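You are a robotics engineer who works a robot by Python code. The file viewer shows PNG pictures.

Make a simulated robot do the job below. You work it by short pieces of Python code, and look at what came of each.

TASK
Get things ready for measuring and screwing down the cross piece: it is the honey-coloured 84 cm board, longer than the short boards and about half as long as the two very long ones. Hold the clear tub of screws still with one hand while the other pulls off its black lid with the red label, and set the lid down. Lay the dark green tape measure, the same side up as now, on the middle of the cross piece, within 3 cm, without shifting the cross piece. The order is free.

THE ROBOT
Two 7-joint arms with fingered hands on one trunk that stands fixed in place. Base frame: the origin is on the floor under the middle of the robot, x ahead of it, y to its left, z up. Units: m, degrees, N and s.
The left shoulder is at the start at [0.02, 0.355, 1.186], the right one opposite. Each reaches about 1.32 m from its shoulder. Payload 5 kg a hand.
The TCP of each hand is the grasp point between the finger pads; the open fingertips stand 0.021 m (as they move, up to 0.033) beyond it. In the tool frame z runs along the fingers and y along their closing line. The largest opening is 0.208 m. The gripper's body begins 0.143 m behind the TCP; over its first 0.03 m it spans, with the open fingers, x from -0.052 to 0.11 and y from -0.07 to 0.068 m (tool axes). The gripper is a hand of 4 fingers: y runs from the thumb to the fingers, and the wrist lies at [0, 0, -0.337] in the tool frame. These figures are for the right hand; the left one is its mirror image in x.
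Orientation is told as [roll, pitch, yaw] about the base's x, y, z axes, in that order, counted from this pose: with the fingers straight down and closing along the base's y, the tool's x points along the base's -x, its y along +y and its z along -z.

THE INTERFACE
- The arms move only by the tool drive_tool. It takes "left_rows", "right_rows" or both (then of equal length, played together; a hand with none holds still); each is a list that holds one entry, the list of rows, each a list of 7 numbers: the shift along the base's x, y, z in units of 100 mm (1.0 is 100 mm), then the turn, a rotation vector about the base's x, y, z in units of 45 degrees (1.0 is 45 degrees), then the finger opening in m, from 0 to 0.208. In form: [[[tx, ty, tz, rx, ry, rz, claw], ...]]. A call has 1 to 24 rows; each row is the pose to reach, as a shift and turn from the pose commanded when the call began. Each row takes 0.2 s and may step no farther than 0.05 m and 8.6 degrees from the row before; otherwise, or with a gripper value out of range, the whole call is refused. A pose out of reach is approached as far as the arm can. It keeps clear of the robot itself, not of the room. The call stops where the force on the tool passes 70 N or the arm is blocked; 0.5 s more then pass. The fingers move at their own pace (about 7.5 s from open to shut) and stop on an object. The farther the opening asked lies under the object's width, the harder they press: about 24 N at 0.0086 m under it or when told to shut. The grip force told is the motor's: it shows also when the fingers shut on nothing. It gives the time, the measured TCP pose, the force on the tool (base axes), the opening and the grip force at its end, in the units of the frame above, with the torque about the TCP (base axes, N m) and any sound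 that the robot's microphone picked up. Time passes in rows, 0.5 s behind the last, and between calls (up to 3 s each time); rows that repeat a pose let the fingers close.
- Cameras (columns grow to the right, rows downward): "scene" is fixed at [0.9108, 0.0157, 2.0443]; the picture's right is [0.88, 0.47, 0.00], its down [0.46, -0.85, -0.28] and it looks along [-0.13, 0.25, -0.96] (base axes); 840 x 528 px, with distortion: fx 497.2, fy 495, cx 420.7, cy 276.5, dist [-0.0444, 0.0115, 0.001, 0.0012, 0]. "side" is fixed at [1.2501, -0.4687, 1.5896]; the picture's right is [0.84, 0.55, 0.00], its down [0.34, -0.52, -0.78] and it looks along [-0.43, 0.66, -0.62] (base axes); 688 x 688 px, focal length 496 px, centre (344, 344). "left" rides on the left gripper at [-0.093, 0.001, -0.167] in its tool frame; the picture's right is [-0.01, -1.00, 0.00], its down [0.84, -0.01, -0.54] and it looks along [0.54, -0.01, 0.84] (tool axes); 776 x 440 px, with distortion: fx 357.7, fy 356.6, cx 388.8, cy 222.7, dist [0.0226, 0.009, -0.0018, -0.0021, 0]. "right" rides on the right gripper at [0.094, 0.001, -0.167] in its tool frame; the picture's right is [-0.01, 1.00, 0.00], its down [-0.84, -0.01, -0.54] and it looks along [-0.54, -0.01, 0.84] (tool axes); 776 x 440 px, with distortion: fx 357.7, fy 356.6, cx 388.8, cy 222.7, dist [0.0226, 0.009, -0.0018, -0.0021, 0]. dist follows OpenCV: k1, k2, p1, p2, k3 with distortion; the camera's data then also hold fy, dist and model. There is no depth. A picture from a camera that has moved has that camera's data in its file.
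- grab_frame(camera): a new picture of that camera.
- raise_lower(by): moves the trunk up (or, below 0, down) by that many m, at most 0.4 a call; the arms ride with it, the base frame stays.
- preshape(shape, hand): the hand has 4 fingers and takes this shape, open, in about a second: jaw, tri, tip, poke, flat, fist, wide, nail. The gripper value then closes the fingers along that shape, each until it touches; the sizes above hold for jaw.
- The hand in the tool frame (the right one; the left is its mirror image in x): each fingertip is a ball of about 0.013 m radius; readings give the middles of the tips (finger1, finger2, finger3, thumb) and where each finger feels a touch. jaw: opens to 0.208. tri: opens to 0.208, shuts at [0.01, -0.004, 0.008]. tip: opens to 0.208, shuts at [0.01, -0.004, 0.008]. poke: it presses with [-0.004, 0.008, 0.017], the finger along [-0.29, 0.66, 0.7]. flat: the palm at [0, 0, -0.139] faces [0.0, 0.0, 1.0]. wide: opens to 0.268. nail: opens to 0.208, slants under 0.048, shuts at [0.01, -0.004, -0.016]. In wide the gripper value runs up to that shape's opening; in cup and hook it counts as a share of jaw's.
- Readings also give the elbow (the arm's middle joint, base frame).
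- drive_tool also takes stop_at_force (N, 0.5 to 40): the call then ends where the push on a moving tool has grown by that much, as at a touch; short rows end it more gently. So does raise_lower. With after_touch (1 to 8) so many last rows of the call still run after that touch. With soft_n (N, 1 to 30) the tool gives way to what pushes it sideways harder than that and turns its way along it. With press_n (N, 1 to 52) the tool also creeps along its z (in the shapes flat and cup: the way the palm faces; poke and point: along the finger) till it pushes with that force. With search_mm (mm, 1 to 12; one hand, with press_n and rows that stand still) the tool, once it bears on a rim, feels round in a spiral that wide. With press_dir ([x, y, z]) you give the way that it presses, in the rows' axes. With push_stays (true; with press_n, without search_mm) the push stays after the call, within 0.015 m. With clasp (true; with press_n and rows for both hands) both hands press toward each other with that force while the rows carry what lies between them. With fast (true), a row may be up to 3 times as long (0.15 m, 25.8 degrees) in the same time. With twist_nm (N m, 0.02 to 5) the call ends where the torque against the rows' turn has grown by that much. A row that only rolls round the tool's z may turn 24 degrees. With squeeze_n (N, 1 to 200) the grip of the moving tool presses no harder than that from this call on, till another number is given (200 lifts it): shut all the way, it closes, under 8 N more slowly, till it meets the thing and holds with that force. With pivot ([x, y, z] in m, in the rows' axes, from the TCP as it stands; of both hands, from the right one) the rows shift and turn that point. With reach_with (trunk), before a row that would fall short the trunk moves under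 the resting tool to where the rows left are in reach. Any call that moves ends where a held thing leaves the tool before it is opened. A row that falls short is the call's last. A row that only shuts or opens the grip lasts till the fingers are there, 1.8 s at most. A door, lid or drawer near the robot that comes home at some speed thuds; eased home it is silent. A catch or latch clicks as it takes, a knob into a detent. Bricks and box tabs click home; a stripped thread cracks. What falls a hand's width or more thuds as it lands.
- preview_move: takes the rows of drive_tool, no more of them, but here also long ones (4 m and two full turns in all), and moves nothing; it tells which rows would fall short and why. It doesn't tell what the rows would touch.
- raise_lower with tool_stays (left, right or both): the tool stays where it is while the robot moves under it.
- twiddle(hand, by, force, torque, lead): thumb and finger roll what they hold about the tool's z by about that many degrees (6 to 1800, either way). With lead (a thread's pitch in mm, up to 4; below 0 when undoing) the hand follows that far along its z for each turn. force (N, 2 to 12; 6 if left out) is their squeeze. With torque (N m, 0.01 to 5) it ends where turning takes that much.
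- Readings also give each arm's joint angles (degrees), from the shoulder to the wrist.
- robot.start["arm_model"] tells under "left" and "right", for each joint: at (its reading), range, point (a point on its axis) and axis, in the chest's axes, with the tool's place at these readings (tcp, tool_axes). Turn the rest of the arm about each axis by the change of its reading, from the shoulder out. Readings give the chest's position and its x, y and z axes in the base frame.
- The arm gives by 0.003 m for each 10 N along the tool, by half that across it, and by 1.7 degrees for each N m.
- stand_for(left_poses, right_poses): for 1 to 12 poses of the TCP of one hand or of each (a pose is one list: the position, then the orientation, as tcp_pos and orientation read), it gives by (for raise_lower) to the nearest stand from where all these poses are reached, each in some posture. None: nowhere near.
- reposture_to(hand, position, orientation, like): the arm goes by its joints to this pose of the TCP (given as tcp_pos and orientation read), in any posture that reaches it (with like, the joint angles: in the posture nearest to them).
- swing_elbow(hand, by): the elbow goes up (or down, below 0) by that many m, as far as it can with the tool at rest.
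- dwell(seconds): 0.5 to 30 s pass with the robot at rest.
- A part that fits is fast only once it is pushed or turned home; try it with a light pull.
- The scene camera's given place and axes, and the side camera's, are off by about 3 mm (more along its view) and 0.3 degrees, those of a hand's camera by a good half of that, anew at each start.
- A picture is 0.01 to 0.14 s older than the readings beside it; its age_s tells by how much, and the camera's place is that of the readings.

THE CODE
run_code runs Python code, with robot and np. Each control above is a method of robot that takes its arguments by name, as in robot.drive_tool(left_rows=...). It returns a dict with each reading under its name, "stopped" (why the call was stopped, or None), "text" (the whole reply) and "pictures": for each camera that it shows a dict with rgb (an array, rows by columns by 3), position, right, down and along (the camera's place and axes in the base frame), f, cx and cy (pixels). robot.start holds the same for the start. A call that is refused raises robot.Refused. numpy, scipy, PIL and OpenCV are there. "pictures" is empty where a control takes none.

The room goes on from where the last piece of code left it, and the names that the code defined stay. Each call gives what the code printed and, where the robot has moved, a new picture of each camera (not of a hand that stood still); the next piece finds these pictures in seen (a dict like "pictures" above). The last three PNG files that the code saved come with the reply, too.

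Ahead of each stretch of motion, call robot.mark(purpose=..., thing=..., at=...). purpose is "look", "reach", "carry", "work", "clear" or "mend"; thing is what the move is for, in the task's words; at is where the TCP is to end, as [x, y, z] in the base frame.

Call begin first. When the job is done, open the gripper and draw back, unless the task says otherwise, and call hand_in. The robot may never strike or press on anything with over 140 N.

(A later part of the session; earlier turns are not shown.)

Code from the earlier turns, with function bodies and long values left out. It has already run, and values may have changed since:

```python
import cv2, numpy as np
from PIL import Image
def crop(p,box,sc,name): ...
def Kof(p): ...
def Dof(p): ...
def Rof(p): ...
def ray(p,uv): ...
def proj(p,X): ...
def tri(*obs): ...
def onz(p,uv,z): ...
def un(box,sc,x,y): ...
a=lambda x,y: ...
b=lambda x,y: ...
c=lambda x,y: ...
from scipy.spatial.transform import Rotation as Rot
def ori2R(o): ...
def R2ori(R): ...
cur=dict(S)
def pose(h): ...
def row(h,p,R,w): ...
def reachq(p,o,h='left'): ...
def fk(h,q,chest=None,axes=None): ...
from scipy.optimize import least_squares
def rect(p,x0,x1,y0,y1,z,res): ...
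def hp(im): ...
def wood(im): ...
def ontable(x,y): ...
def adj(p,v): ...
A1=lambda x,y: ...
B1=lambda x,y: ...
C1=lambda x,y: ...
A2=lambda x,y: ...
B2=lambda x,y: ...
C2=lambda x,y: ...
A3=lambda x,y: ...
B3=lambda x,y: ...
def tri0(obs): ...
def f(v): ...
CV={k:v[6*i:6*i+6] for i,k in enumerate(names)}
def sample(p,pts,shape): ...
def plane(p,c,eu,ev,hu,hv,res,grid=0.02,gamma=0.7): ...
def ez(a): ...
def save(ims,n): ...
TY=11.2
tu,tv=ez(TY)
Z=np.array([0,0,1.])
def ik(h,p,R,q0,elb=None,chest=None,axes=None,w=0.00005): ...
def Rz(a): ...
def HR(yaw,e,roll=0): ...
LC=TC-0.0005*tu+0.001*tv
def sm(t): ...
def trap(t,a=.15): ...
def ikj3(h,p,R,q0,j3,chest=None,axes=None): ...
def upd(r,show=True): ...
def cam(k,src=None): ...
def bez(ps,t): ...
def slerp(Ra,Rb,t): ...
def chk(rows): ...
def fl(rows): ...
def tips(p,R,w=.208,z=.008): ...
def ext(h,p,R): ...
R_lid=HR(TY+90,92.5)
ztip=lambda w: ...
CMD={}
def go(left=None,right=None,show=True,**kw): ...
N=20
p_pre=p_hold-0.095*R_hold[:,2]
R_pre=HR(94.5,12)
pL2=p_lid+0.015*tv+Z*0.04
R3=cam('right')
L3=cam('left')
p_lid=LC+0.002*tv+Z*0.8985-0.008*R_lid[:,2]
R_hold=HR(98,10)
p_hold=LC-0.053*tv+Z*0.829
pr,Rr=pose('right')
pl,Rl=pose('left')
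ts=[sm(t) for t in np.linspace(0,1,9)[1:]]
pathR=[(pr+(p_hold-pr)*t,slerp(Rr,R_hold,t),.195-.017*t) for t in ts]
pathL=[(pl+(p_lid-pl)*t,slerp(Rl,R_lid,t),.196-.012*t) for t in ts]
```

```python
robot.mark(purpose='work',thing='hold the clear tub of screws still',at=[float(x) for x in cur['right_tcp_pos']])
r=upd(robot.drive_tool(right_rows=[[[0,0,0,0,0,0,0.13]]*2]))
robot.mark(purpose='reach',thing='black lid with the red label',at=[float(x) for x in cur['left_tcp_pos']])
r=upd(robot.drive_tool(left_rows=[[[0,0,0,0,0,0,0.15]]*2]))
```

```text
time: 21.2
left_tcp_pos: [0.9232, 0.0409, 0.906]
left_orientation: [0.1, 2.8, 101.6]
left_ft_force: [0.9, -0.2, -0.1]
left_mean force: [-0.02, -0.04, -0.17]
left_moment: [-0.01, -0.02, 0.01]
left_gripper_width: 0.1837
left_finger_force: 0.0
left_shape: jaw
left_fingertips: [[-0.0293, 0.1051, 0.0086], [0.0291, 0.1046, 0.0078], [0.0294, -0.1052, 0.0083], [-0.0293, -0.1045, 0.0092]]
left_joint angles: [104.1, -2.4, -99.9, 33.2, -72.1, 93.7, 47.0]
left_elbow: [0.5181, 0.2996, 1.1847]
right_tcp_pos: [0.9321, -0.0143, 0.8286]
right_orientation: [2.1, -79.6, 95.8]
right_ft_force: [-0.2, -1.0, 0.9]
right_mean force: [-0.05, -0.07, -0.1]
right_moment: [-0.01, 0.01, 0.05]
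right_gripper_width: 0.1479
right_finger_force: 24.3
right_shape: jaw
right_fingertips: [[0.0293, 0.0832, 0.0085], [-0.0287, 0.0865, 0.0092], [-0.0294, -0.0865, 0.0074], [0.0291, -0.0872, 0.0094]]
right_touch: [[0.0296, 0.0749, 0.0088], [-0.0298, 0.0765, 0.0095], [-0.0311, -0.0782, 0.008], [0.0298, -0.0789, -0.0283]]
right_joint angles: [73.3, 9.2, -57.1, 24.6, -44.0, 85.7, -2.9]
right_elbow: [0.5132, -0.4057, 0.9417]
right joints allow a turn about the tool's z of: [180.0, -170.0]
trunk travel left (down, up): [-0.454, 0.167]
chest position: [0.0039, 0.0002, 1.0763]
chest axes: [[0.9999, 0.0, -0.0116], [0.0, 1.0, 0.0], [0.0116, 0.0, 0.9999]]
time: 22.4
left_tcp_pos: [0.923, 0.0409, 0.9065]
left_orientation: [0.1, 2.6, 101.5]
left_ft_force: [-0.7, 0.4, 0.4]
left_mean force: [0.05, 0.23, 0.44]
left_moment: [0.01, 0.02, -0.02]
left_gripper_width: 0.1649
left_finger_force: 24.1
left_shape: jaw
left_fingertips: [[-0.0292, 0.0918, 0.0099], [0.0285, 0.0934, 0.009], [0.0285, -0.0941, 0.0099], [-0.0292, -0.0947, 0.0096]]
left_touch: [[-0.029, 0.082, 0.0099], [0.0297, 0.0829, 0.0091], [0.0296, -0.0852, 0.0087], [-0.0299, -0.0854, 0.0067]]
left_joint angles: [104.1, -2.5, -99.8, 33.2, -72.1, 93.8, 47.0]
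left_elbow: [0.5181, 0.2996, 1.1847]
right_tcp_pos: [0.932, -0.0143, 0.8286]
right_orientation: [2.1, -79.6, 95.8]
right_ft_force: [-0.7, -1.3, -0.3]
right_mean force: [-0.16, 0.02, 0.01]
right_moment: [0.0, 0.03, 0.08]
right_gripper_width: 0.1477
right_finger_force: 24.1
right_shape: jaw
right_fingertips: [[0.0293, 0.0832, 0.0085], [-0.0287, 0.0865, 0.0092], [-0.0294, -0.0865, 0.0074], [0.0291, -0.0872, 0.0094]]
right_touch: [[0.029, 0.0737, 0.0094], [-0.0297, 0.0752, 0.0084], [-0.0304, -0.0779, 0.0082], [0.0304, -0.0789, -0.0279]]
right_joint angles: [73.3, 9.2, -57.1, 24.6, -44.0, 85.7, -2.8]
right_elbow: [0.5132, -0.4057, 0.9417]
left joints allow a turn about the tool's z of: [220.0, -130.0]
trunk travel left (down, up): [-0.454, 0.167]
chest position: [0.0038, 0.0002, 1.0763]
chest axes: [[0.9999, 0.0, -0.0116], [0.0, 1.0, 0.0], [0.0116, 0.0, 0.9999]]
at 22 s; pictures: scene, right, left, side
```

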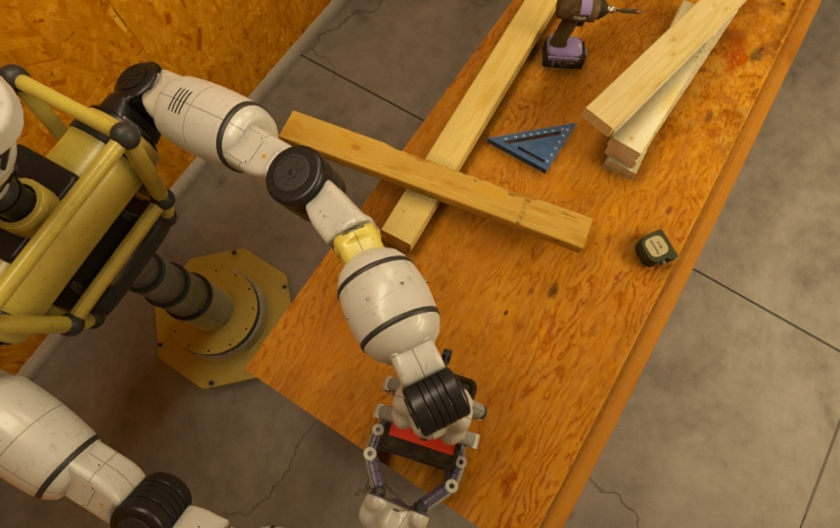

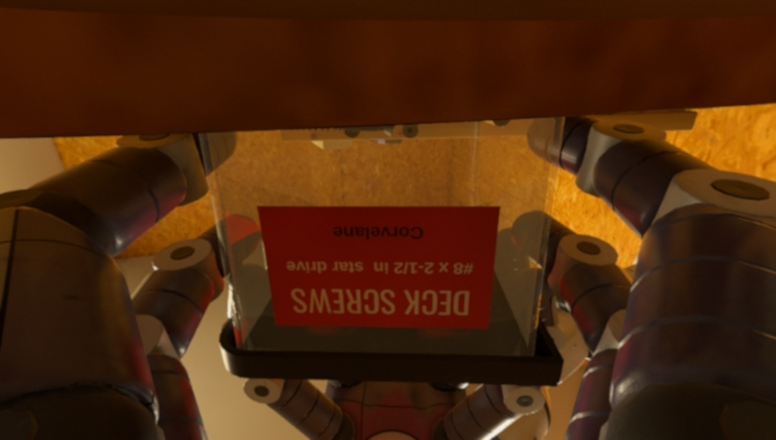

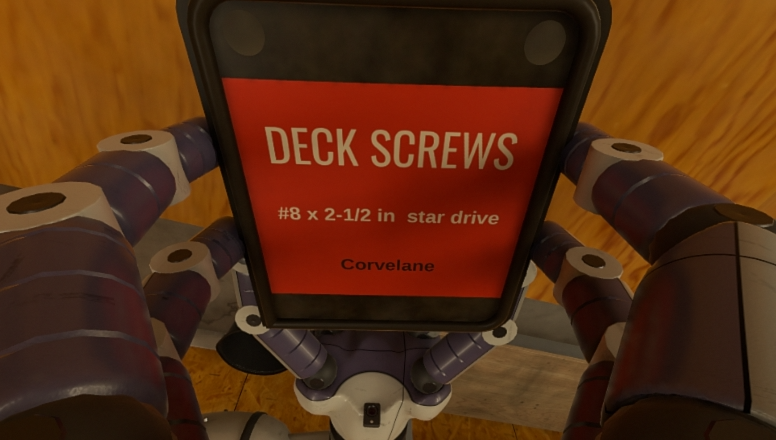

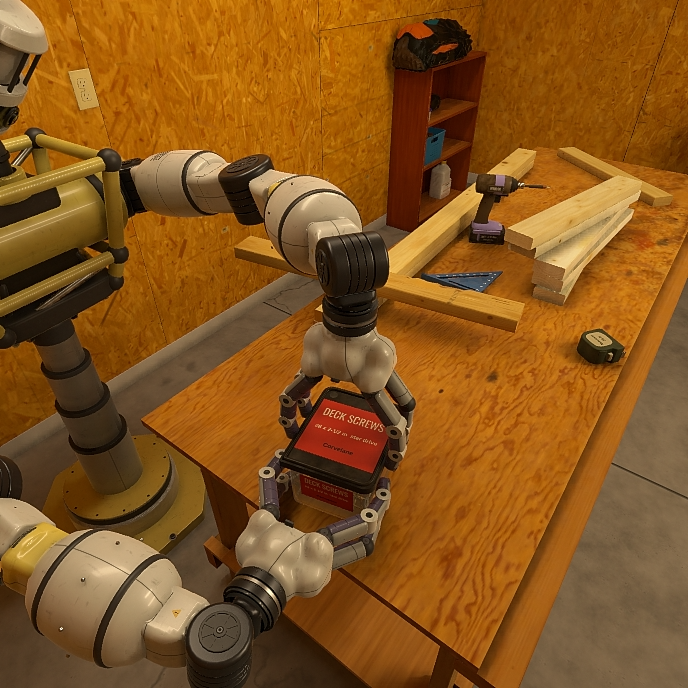

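```python
pl,Rl=pose('left');pl_grip=pl.copy()
robot.mark(purpose='work',thing='pull the black lid off the tub',at=[float(x) for x in pl+Z*.032])
r=go(left=[(pl+Z*dz,Rl,0.15) for dz in (.002,.004,.006,.008,.010,.012,.014,.016,.018,.021,.024,.028,.032)])
```

```text
left (13, np.float64(0.004), np.float64(0.0), np.float64(0.0))
time: 25.5
left_tcp_pos: [0.9221, 0.0416, 0.9375]
left_orientation: [0.1, 2.7, 101.5]
left_ft_force: [0.0, 0.5, -0.7]
left_moment: [0.0, 0.03, -0.04]
left_gripper_width: 0.1442
left_finger_force: 1.9
left_shape: jaw
left_fingertips: [[-0.0291, 0.0863, 0.0094], [0.0294, 0.0817, 0.0101], [0.0288, -0.0834, 0.0089], [-0.0287, -0.0893, 0.0096]]
left_touch: [[-0.0219, 0.0915, 0.0227], -, [0.0288, -0.0713, 0.011], -]
left_joint angles: [105.6, -3.9, -99.3, 30.0, -71.7, 96.0, 45.5]
left_elbow: [0.5142, 0.2832, 1.201]
right_tcp_pos: [0.9322, -0.0139, 0.8285]
right_orientation: [2.2, -79.8, 95.8]
right_ft_force: [0.1, 0.1, -0.3]
right_moment: [-0.04, 0.01, 0.0]
right_gripper_width: 0.1477
right_finger_force: 24.1
right_shape: jaw
right_fingertips: [[0.0293, 0.0832, 0.0085], [-0.0287, 0.0865, 0.0092], [-0.0294, -0.0865, 0.0074], [0.0291, -0.0872, 0.0094]]
right_touch: [[0.029, 0.0737, 0.0091], [-0.0296, 0.0756, 0.009], [-0.0296, -0.0785, 0.0076], [0.0296, -0.0793, -0.0285]]
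right_joint angles: [73.3, 9.0, -57.1, 24.3, -44.0, 85.8, -3.0]
right_elbow: [0.5126, -0.4043, 0.9417]
left joints allow a turn about the tool's z of: [210.0, -130.0]
trunk travel left (down, up): [-0.454, 0.167]
chest position: [0.0039, 0.0002, 1.0763]
chest axes: [[0.9999, 0.0, -0.0116], [0.0, 1.0, 0.0], [0.0116, 0.0, 0.9999]]
heard: pop
left err [-0.0009  0.0007 -0.001 ] [-0.1  -0.02 -0.  ]
stopped None
at 25 s; pictures: scene, left, side
```

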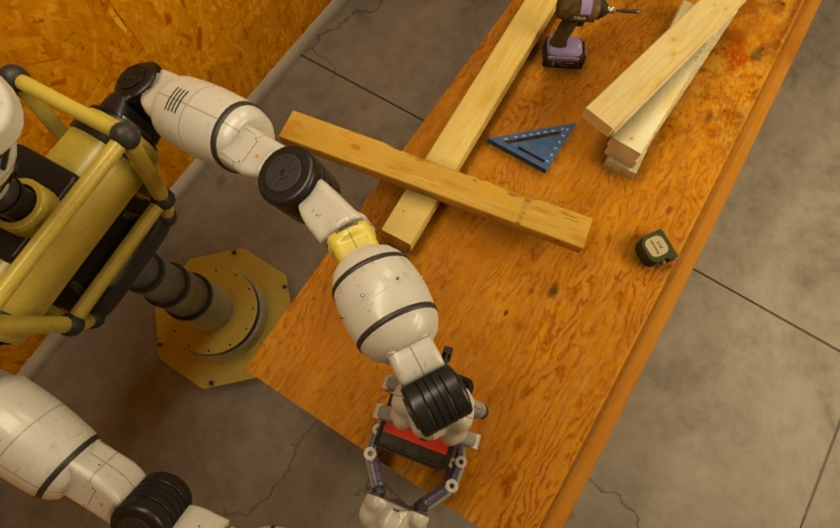

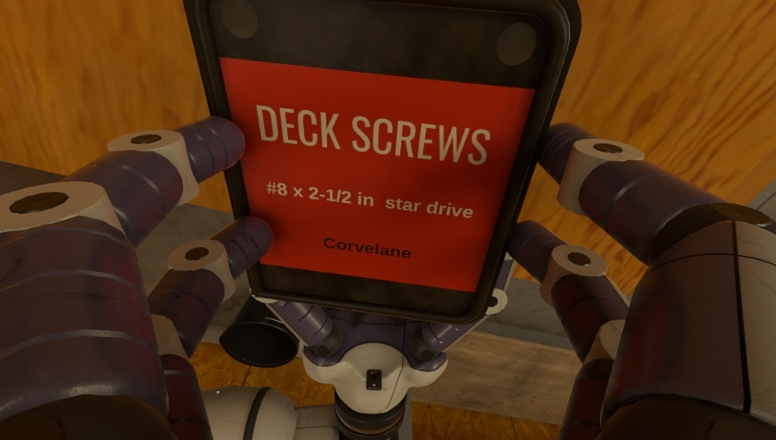

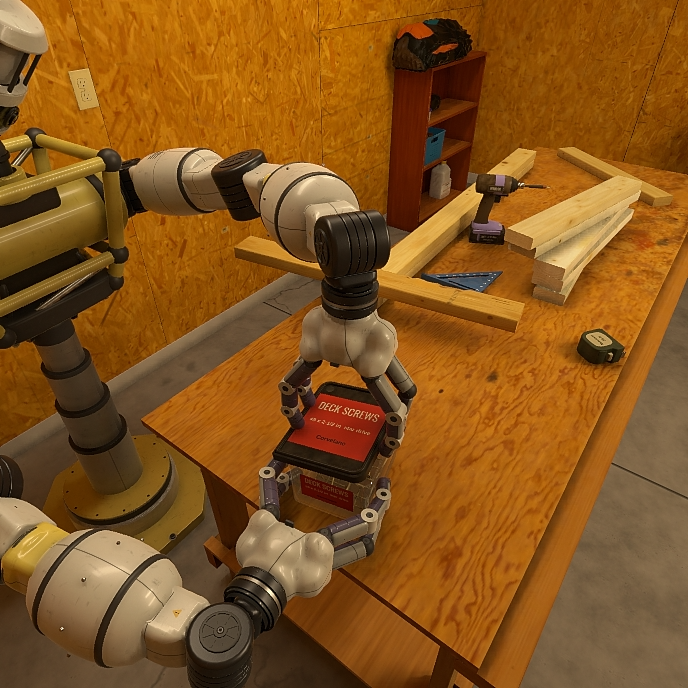

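```python
def grab(k): 
    r=robot.grab_frame(camera=k);return adj(r['pictures'][k],CV[k])
R4=grab('right');L4=cam('left');SD4=cam('side')
LAB=np.array([[-.0729,.0655,0],[.0729,.0655,0],[.0729,-.0655,0],[-.0729,-.0655,0]])
def labelquad(p,guess):
    im=np.asarray(p['rgb']).astype(np.float32);red=cv2.GaussianBlur(im[...,0]-1.3*im[...,1],(0,0),.7);g=np.array(guess,float);L=[]
    from scipy.ndimage import map_coordinates as mc
    for i in range(4):
        a_,b_=g[i],g[(i+1)%4];d=(b_-a_)/np.linalg.norm(b_-a_);n=np.array([d[1],-d[0]]);n*=np.sign(n@(a_-g.mean(0)));pts=[]
        for t in np.linspace(.05,.95,40):
            s=np.arange(-5,5.01,.25);xy=a_+(b_-a_)*t+s[:,None]*n;v_=mc(red,[xy[:,1],xy[:,0]],order=1);gr=-np.gradient(v_)
            if v_[0]-v_[-1]>25: w=np.clip(gr,0,None)**2;pts.append((xy*w[:,None]).sum(0)/w.sum())
        vx,vy,x,y=cv2.fitLine(np.array(pts,np.float32),cv2.DIST_HUBER,0,.01,.01).ravel();L.append(np.cross([x,y,1],[x+vx,y+vy,1]))
    C=[np.cross(L[i-1],L[i]) for i in range(4)];return np.array([c[:2]/c[2] for c in C])
RT=Rz(TY)
def lidpose(p,guess):
    uv=labelquad(p,guess)
    f=lambda x:(proj(p,LC+(RT@(x[:3,None]+Rot.from_rotvec(x[3:]).as_matrix()@LAB.T)).T)-uv).ravel()
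    s=least_squares(f,np.r_[(RT.T@(np.array(cur['left_tcp_pos'])-LC)),0,0,0]);print('uvz',s.x[:3].round(4),'rot',np.degrees(s.x[3:]).round(2),'res',np.abs(s.fun).max().round(2));return s.x
x3=lidpose(L3,[(261,91),(520,95),(482,267),(294,265)])
x4=lidpose(L4,[(219,57),(534,90),(475,293),(260,263)])
save([plane(R4,LC-tv*.102+Z*0.89,tu,Z,.13,.06,.00025,grid=.01,gamma=.5)],'a.png')
crop(SD4,(250,350,430,540),5,'b.png')
Image.fromarray((255*(np.asarray(R4['rgb'])/255.)**.55).astype(np.uint8)).resize((1552,880),Image.BICUBIC).save('c.png')
```

```text
uvz [-3.000e-04 -1.600e-03  9.066e-01] rot [ 0.33  0.02 -0.22] res 0.46
uvz [-0.0122 -0.0022  0.9237] rot [ 0.57 -6.88 -2.6 ] res 0.53
at 25 s; pictures: a.png, b.png, c.png
```

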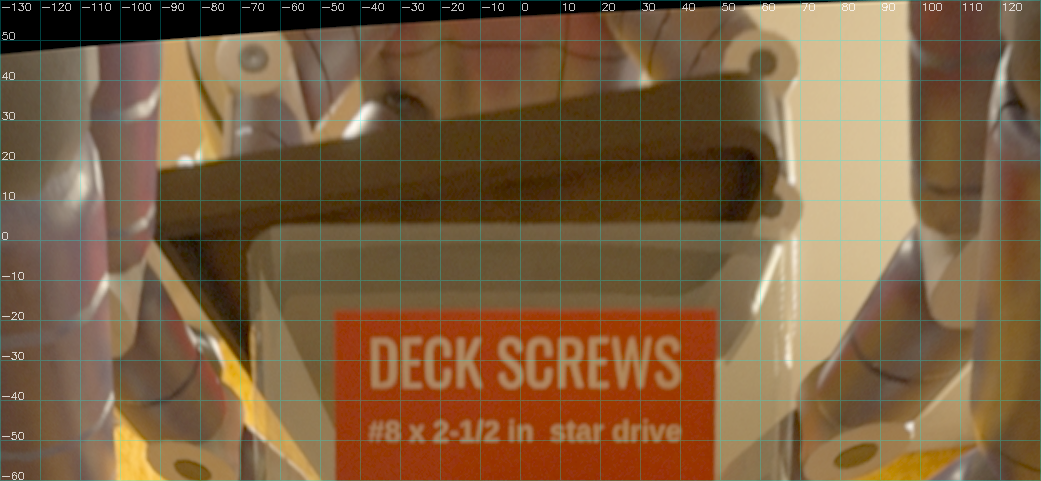

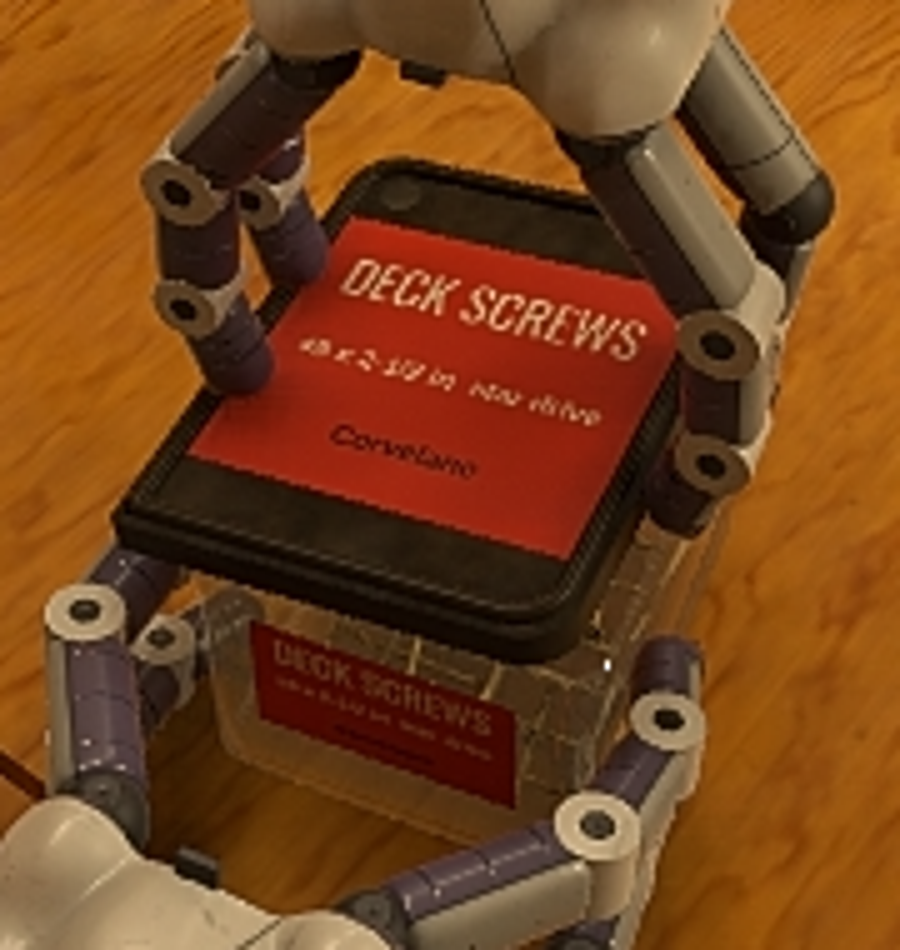

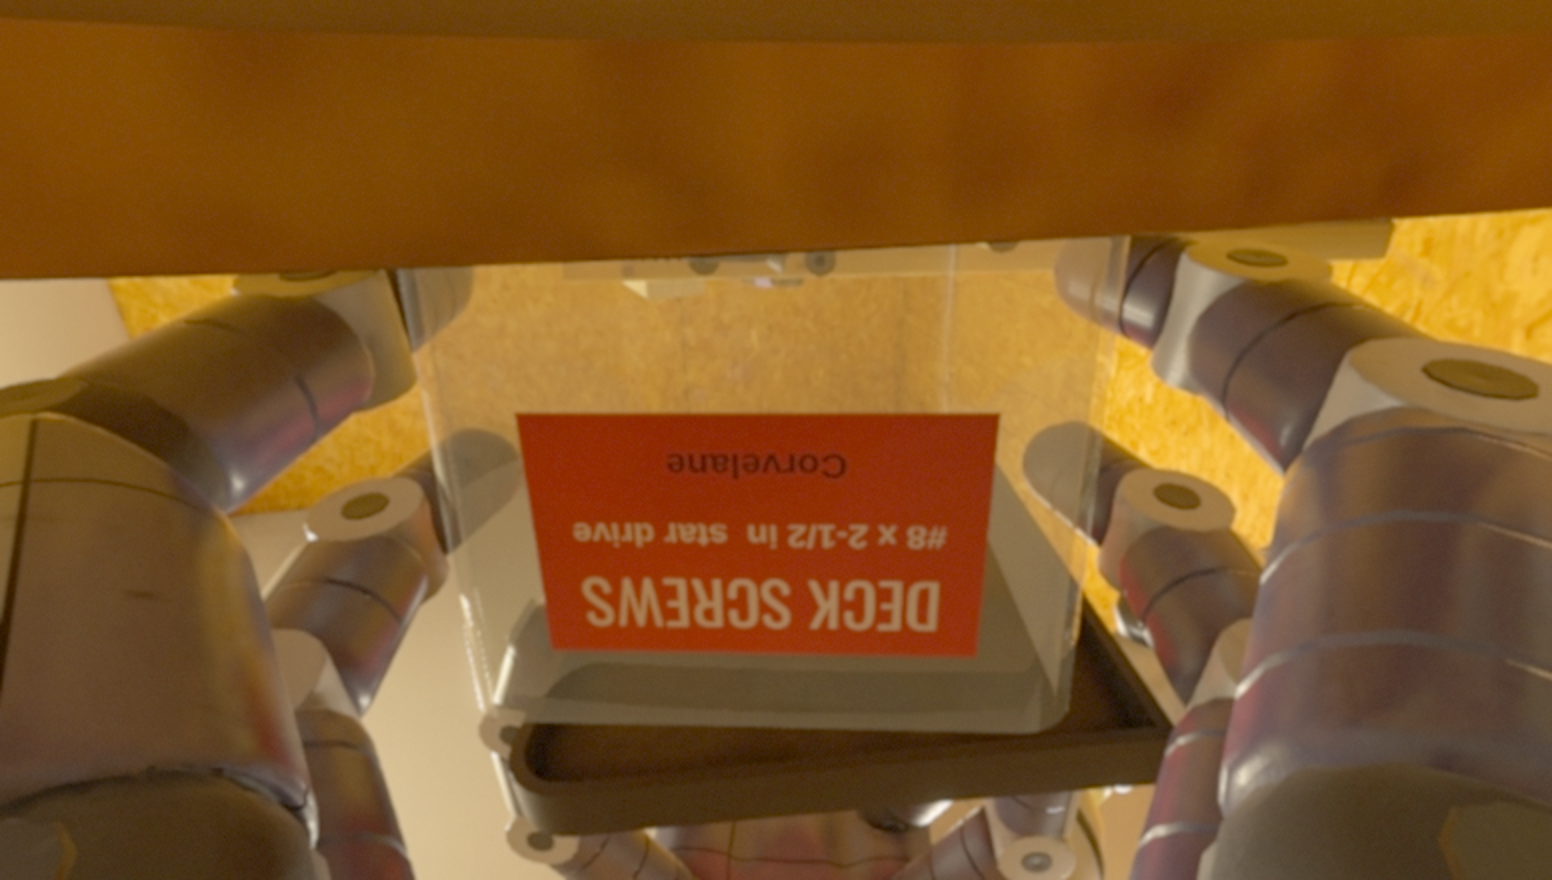

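```python
pl,Rl=pose('left')
tgt=pl+0.009*tu-Z*0.002
robot.mark(purpose='mend',thing='black lid slipped in the fingers',at=[float(x) for x in tgt])
r=go(left=[(pl+0.009*t*tu-Z*0.002*min(1,t*2.5),Rz(1.5*t)@Rl,0.15) for t in (.15,.35,.6,.85,1)])
L5=cam('left');R5=grab('right')
try: x5=lidpose(L5,[(219,57),(534,90),(475,293),(260,263)])
except Exception as e: print(e)
Image.fromarray((255*(np.asarray(R5['rgb'])/255.)**.55).astype(np.uint8)).resize((1552,880),Image.BICUBIC).save('c.png')
```

```text
left (5, np.float64(0.0023), np.float64(0.37), np.float64(0.37))
time: 25.9
left_tcp_pos: [0.924, 0.0406, 0.9387]
left_orientation: [0.1, 2.7, 101.5]
left_ft_force: [-0.6, 0.9, 0.5]
left_moment: [-0.04, 0.02, -0.02]
left_gripper_width: 0.1494
left_finger_force: 0.0
left_shape: jaw
left_fingertips: [[-0.0288, 0.0883, 0.0076], [0.0291, 0.0886, 0.0087], [0.029, -0.0873, 0.0079], [-0.0292, -0.0875, 0.0092]]
left_joint angles: [105.6, -4.1, -99.3, 29.4, -71.7, 96.1, 45.2]
left_elbow: [0.5152, 0.2824, 1.2003]
right_tcp_pos: [0.9322, -0.0139, 0.8285]
right_orientation: [2.2, -79.8, 95.8]
right_ft_force: [-0.5, 0.3, 0.4]
right_moment: [-0.03, -0.01, 0.07]
right_gripper_width: 0.1477
right_finger_force: 24.2
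right_shape: jaw
right_fingertips: [[0.0293, 0.0832, 0.0085], [-0.0287, 0.0865, 0.0092], [-0.0294, -0.0865, 0.0074], [0.0291, -0.0872, 0.0094]]
right_touch: [[0.0286, 0.0744, 0.0092], [-0.0303, 0.0765, 0.0087], [-0.0294, -0.0779, 0.0076], [0.0294, -0.0786, -0.0281]]
right_joint angles: [73.3, 9.0, -57.1, 24.3, -44.0, 85.8, -3.0]
right_elbow: [0.5126, -0.4043, 0.9417]
left joints allow a turn about the tool's z of: [210.0, -130.0]
trunk travel left (down, up): [-0.454, 0.167]
chest position: [0.0038, 0.0002, 1.0763]
chest axes: [[0.9999, 0.0, -0.0116], [0.0, 1.0, 0.0], [0.0116, 0.0, 0.9999]]
stopped in row 1 (left hand): the held thing left the tool; the commanded pose is now the measured one
stopped stopped in row 1 (left hand): the held thing left the tool; the commanded pose is now the measured one
uvz [-0.0122 -0.0022  0.9237] rot [ 0.57 -6.88 -2.6 ] res 0.53
at 26 s; pictures: scene, left, side, c.png
```

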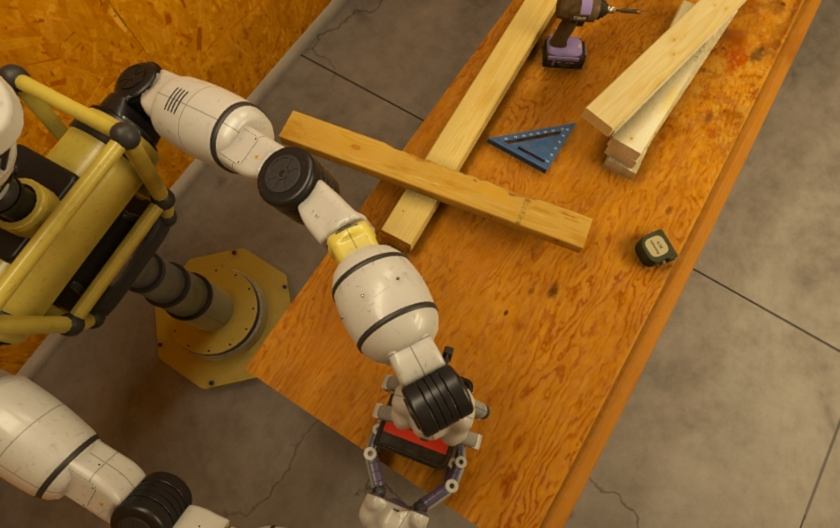

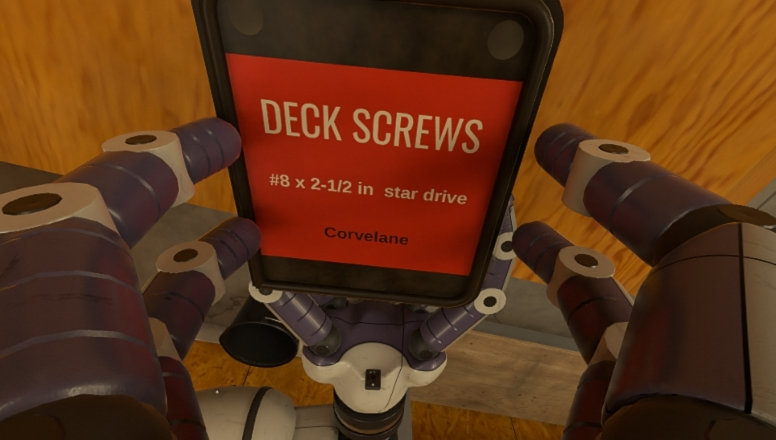

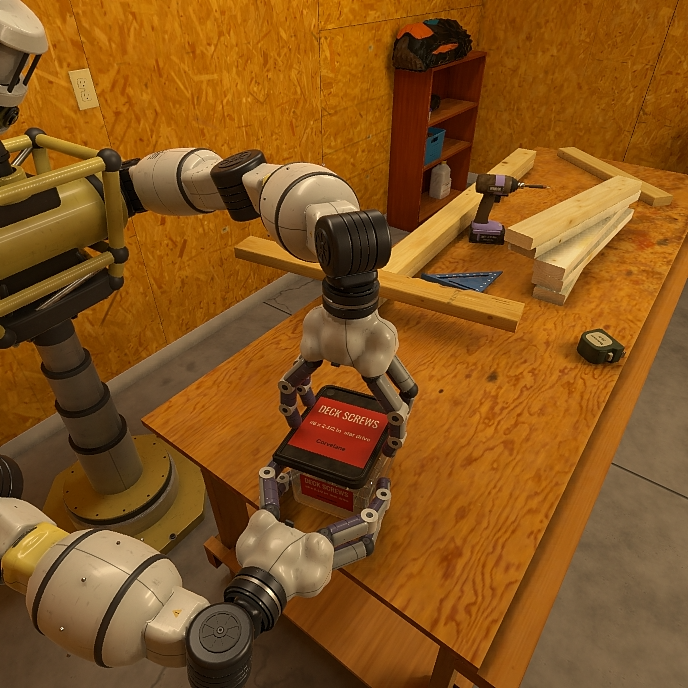

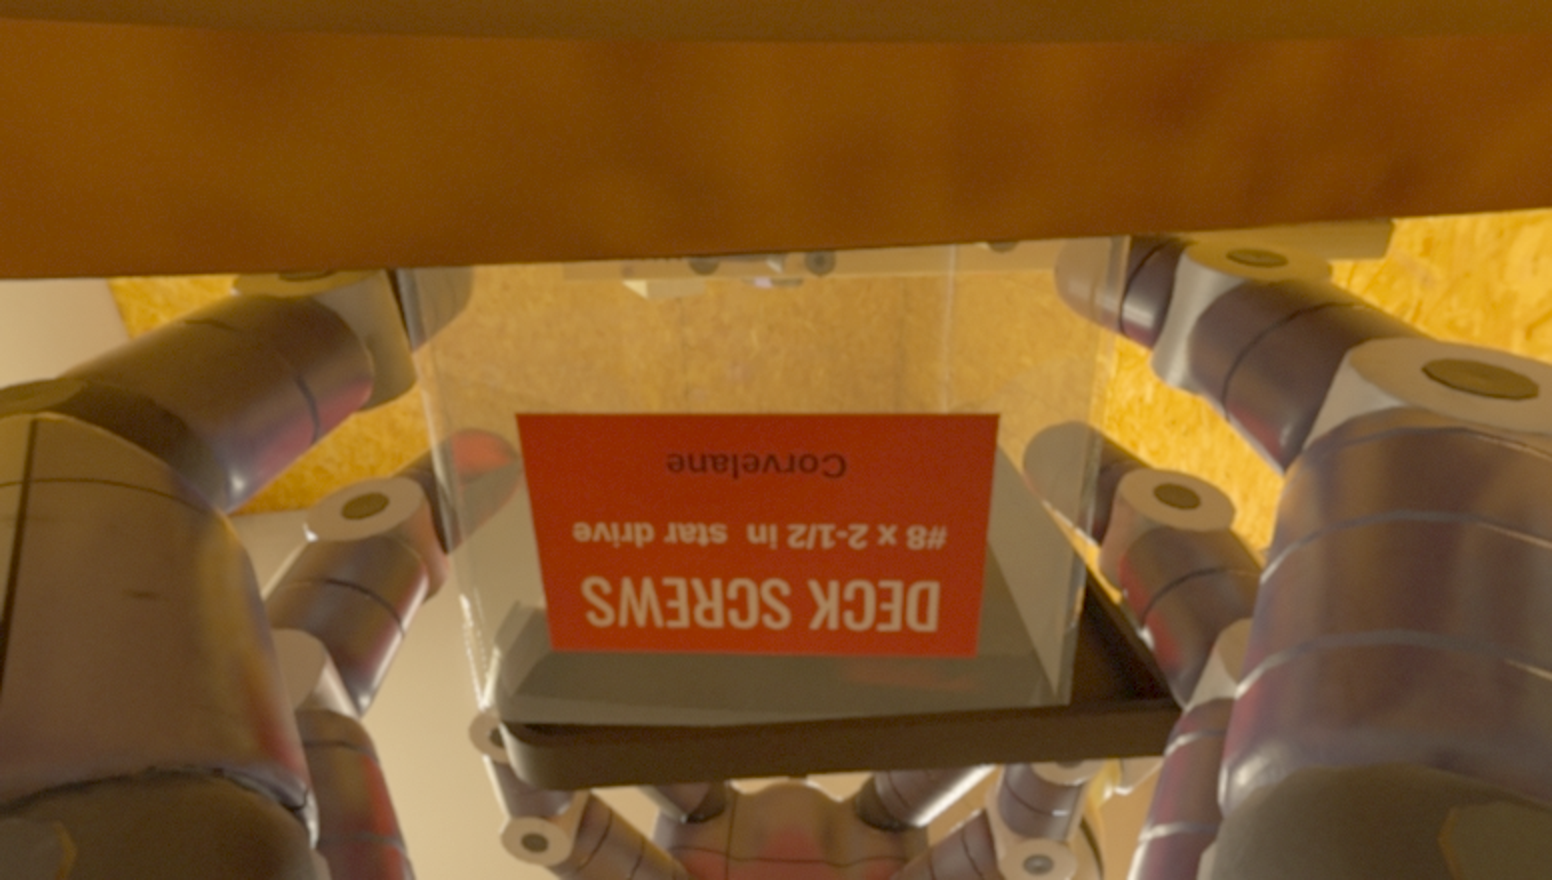

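```python
L5=cam('left');SD5=cam('side')
x5=lidpose(L5,[(226,53),(521,82),(470,275),(259,256)])
def lidpts(x,pts): return LC+(RT@(x[:3,None]+Rot.from_rotvec(x[3:]).as_matrix()@np.array(pts).T)).T
def overlay(p,polys,sc=2,box=None,gamma=.6):
    im=cv2.resize((255*(np.asarray(p['rgb'])/255.)**gamma).astype(np.uint8),None,fx=sc,fy=sc,interpolation=cv2.INTER_CUBIC)
    for X,col in polys:
        X=np.array(X);Y=np.vstack([np.linspace(X[i],X[(i+1)%len(X)],8) for i in range(len(X))])
        cv2.polylines(im,[np.round((proj(p,Y)+.5)*sc-.5).astype(np.int32)],True,col,1,cv2.LINE_AA)
    if box: im=im[box[1]*sc:box[3]*sc,box[0]*sc:box[2]*sc]
    return im
def box_(hu,hv,z): return [[-hu,hv,z],[hu,hv,z],[hu,-hv,z],[-hu,-hv,z]]
polys=[(lidpts(x5,box_(.0835,.101,0)),(0,255,0)),(lidpts(x5,box_(.0835,.101,-.016)),(0,255,255)),(lidpts(np.r_[0,-.001,0,0,0,0.],box_(.078,.096,.903)),(255,0,255))]
save([overlay(R5,polys,3,(150,180,650,440))],'a.png');save([overlay(SD5,polys,6,(250,360,430,530))],'b.png')
```

```text
uvz [-0.0111 -0.0024  0.9106] rot [ 0.35 -3.77 -3.12] res 0.6
at 26 s; pictures: a.png, b.png
```

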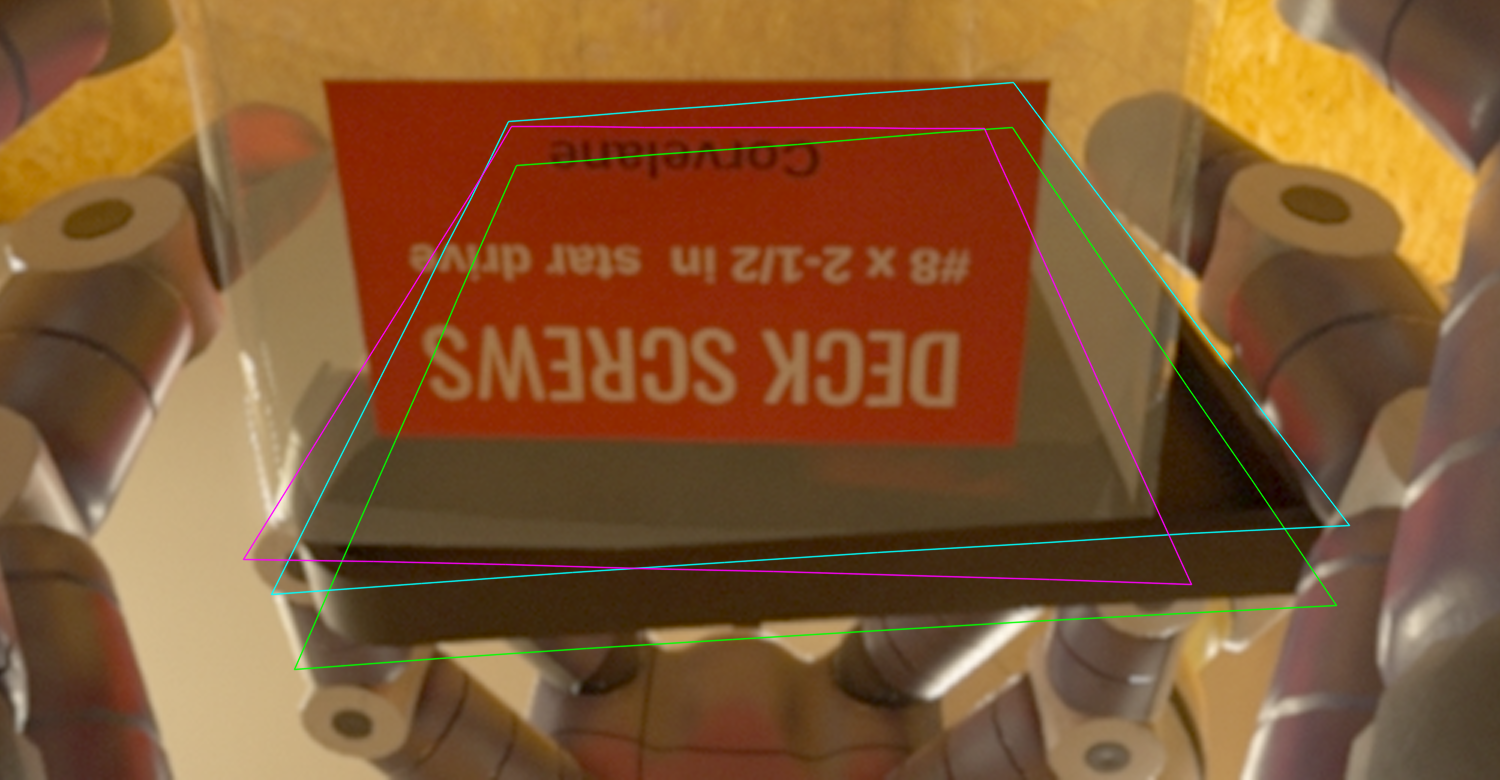

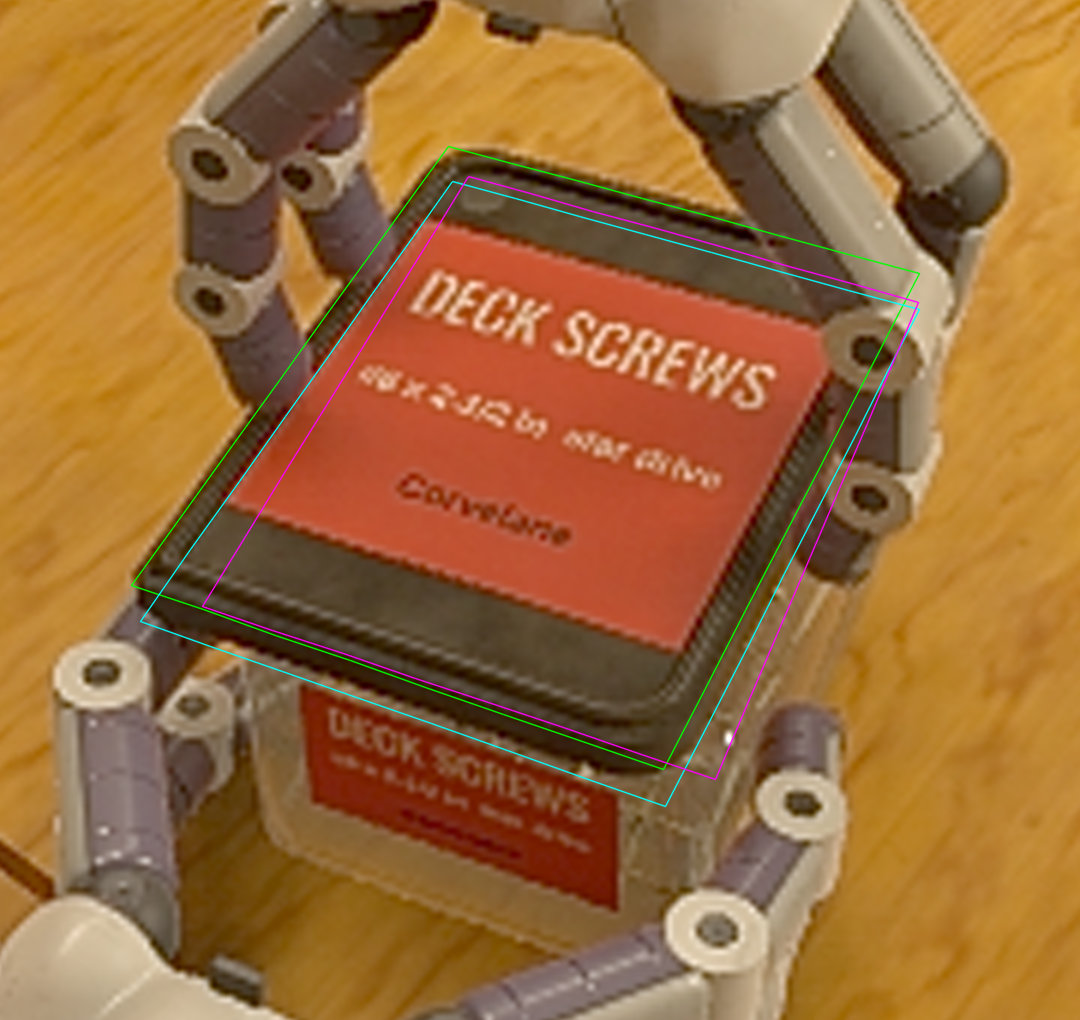

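```python
Rd=RT@Rot.from_rotvec(x5[3:]).as_matrix()@RT.T
R_l2=Rd@HR(TY+90,90);p_l2=lidpts(x5,[[0.0005,0.022,-0.0082]])[0]-0.009*R_l2[:,2]
print(p_l2,ext('left',p_l2,R_l2),((tips(p_l2,R_l2,.165,.009)-LC)@RT).round(4))
pl,Rl=pose('left');d=p_l2-pl
path=[]
for i in range(1,12):
    a_=sm(min(1,i/8));b_=sm(max(0,(i-4)/7))
    path.append((pl+np.r_[d[:2]*a_,d[2]*b_],slerp(Rl,R_l2,a_),0.186))
robot.mark(purpose='mend',thing='grip the loose black lid anew',at=[float(x) for x in p_l2])
r=go(left=path)
L6=cam('left',r['pictures']) if 'left' in r['pictures'] else grab('left')
x6=lidpose(L6,proj(L6,lidpts(x5,LAB)))
def tipsnow(h='left'):
    p,R=pose(h);return p+np.array(cur[h+'_fingertips'])@R.T
def inlid(x,X): return ((np.array(X)-LC)@RT-x[:3])@Rot.from_rotvec(x[3:]).as_matrix()
print(inlid(x6,tipsnow()).round(4))
```

```text
[0.90945523 0.05613542 0.91161975] 0.9324 [[-0.1056 -0.0041  0.8962]
 [ 0.0847 -0.0146  0.9087]
 [-0.1024  0.0538  0.8966]
 [ 0.0879  0.0433  0.9091]]
left (11, np.float64(0.0058), np.float64(1.1), np.float64(1.1))
time: 28.4
left_tcp_pos: [0.9091, 0.0566, 0.9111]
left_orientation: [-3.8, -0.3, 98.1]
left_ft_force: [-0.6, -0.3, 0.0]
left_moment: [-0.01, 0.01, 0.01]
left_gripper_width: 0.1828
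left_finger_force: 0.1
left_shape: jaw
left_fingertips: [[-0.0289, 0.1048, 0.0078], [0.0287, 0.1062, 0.008], [0.0286, -0.1054, 0.0086], [-0.0284, -0.1066, 0.0093]]
left_joint angles: [106.3, 2.5, -101.0, 45.8, -74.8, 91.5, 50.4]
left_elbow: [0.5163, 0.3422, 1.2047]
right_tcp_pos: [0.9323, -0.0139, 0.8285]
right_orientation: [2.2, -79.8, 95.8]
right_ft_force: [-0.1, 0.0, 0.2]
right_moment: [-0.02, 0.03, 0.02]
right_gripper_width: 0.1477
right_finger_force: 24.0
right_shape: jaw
right_fingertips: [[0.0293, 0.0832, 0.0085], [-0.0287, 0.0865, 0.0092], [-0.0294, -0.0865, 0.0074], [0.0291, -0.0872, 0.0094]]
right_touch: [[0.0284, 0.074, 0.0085], [-0.0298, 0.0762, 0.0096], [-0.0303, -0.0783, 0.0076], [0.0298, -0.0788, -0.0283]]
right_joint angles: [73.3, 9.1, -57.1, 24.4, -44.0, 85.8, -3.0]
right_elbow: [0.5126, -0.4043, 0.9417]
left joints allow a turn about the tool's z of: [220.0, -120.0]
trunk travel left (down, up): [-0.454, 0.167]
chest position: [0.0038, 0.0002, 1.0763]
chest axes: [[0.9999, 0.0, -0.0116], [0.0, 1.0, 0.0001], [0.0116, -0.0001, 0.9999]]
left err [-0.0004  0.0005 -0.0005] [-0.14 -0.06  0.01]
stopped None
uvz [-0.01   -0.0017  0.9104] rot [ 0.47 -3.74 -3.09] res 0.56
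[[-0.1056  0.0506 -0.0075]
 [-0.107  -0.007  -0.0075]
 [ 0.1046 -0.0069 -0.0078]
 [ 0.1058  0.0501 -0.0088]]
at 28 s; pictures: scene, left, side
```

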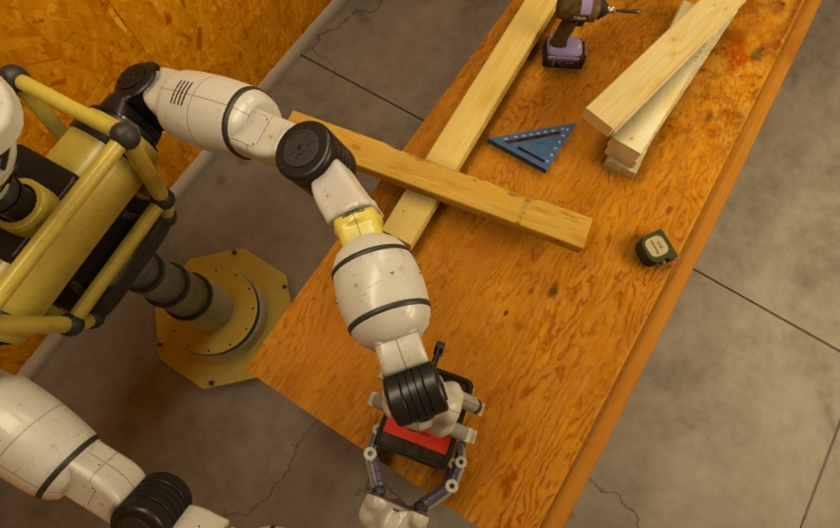

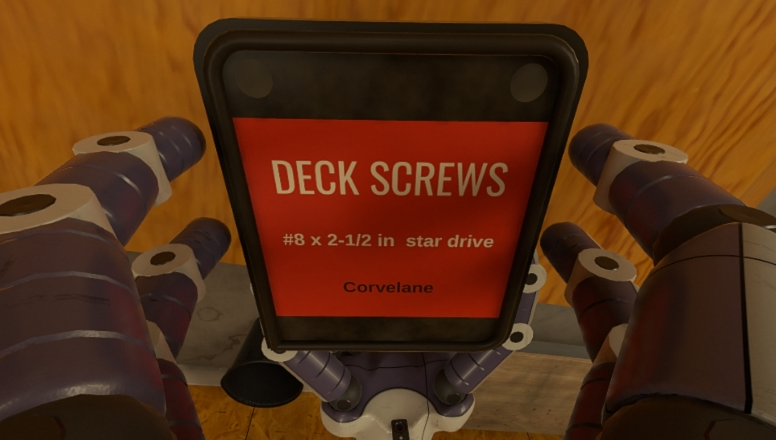

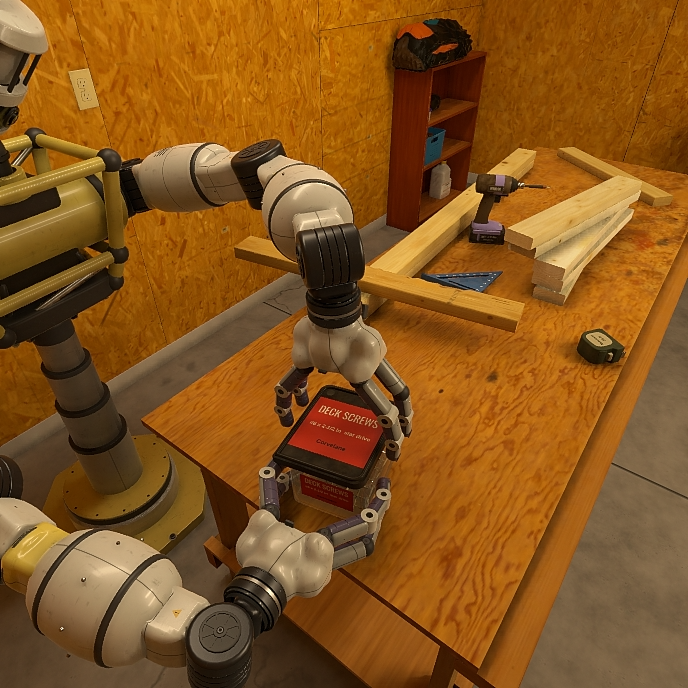

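```python
r=upd(robot.drive_tool(left_rows=[[[0,0,0,0,0,0,0.15]]*2],squeeze_n=12))
L7=grab('left');x7=lidpose(L7,proj(L7,lidpts(x6,LAB)));print(inlid(x7,tipsnow()).round(4))
```

```text
time: 29.7
left_tcp_pos: [0.9093, 0.0568, 0.9121]
left_orientation: [-4.0, -0.1, 98.3]
left_ft_force: [2.7, 0.3, 1.3]
left_mean force: [1.8, 0.19, 0.84]
left_moment: [0.03, -0.04, 0.07]
left_gripper_width: 0.1645
left_finger_force: 12.0
left_shape: jaw
left_fingertips: [[-0.0286, 0.0919, 0.0092], [0.0289, 0.0908, 0.0093], [0.0292, -0.0975, 0.0078], [-0.0289, -0.0973, 0.0098]]
left_touch: [[-0.0307, 0.0813, 0.0087], [0.0286, 0.0813, 0.009], [0.0298, -0.0882, 0.0101], [-0.0294, -0.0878, 0.0067]]
left_joint angles: [106.4, 2.6, -101.1, 45.9, -74.8, 91.3, 50.5]
left_elbow: [0.515, 0.3425, 1.2053]
right_tcp_pos: [0.9317, -0.0139, 0.8285]
right_orientation: [2.1, -79.8, 96.0]
right_ft_force: [-2.8, -0.1, 0.6]
right_mean force: [-1.56, -0.2, -0.06]
right_moment: [-0.04, 0.05, 0.1]
right_gripper_width: 0.1476
right_finger_force: 23.9
right_shape: jaw
right_fingertips: [[0.0293, 0.0832, 0.0085], [-0.0287, 0.0865, 0.0092], [-0.0294, -0.0865, 0.0074], [0.0291, -0.0872, 0.0094]]
right_touch: [[0.0293, 0.0738, 0.0086], [-0.0298, 0.076, 0.009], [-0.0295, -0.0781, 0.0078], [0.03, -0.0788, -0.028]]
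right_joint angles: [73.4, 9.0, -57.1, 24.2, -44.0, 86.0, -3.1]
right_elbow: [0.5137, -0.4053, 0.9452]
left joints allow a turn about the tool's z of: [220.0, -120.0]
trunk travel left (down, up): [-0.454, 0.167]
chest position: [0.0038, 0.0002, 1.0763]
chest axes: [[0.9999, 0.0, -0.0116], [0.0, 1.0, 0.0], [0.0116, 0.0, 0.9999]]
uvz [-0.008  -0.0024  0.9108] rot [ 0.35 -3.64 -2.81] res 0.41
[[-0.0943  0.0512 -0.0086]
 [-0.0933 -0.0063 -0.0084]
 [ 0.095  -0.0068 -0.0057]
 [ 0.0949  0.0512 -0.008 ]]
at 30 s; pictures: scene, left, side
```

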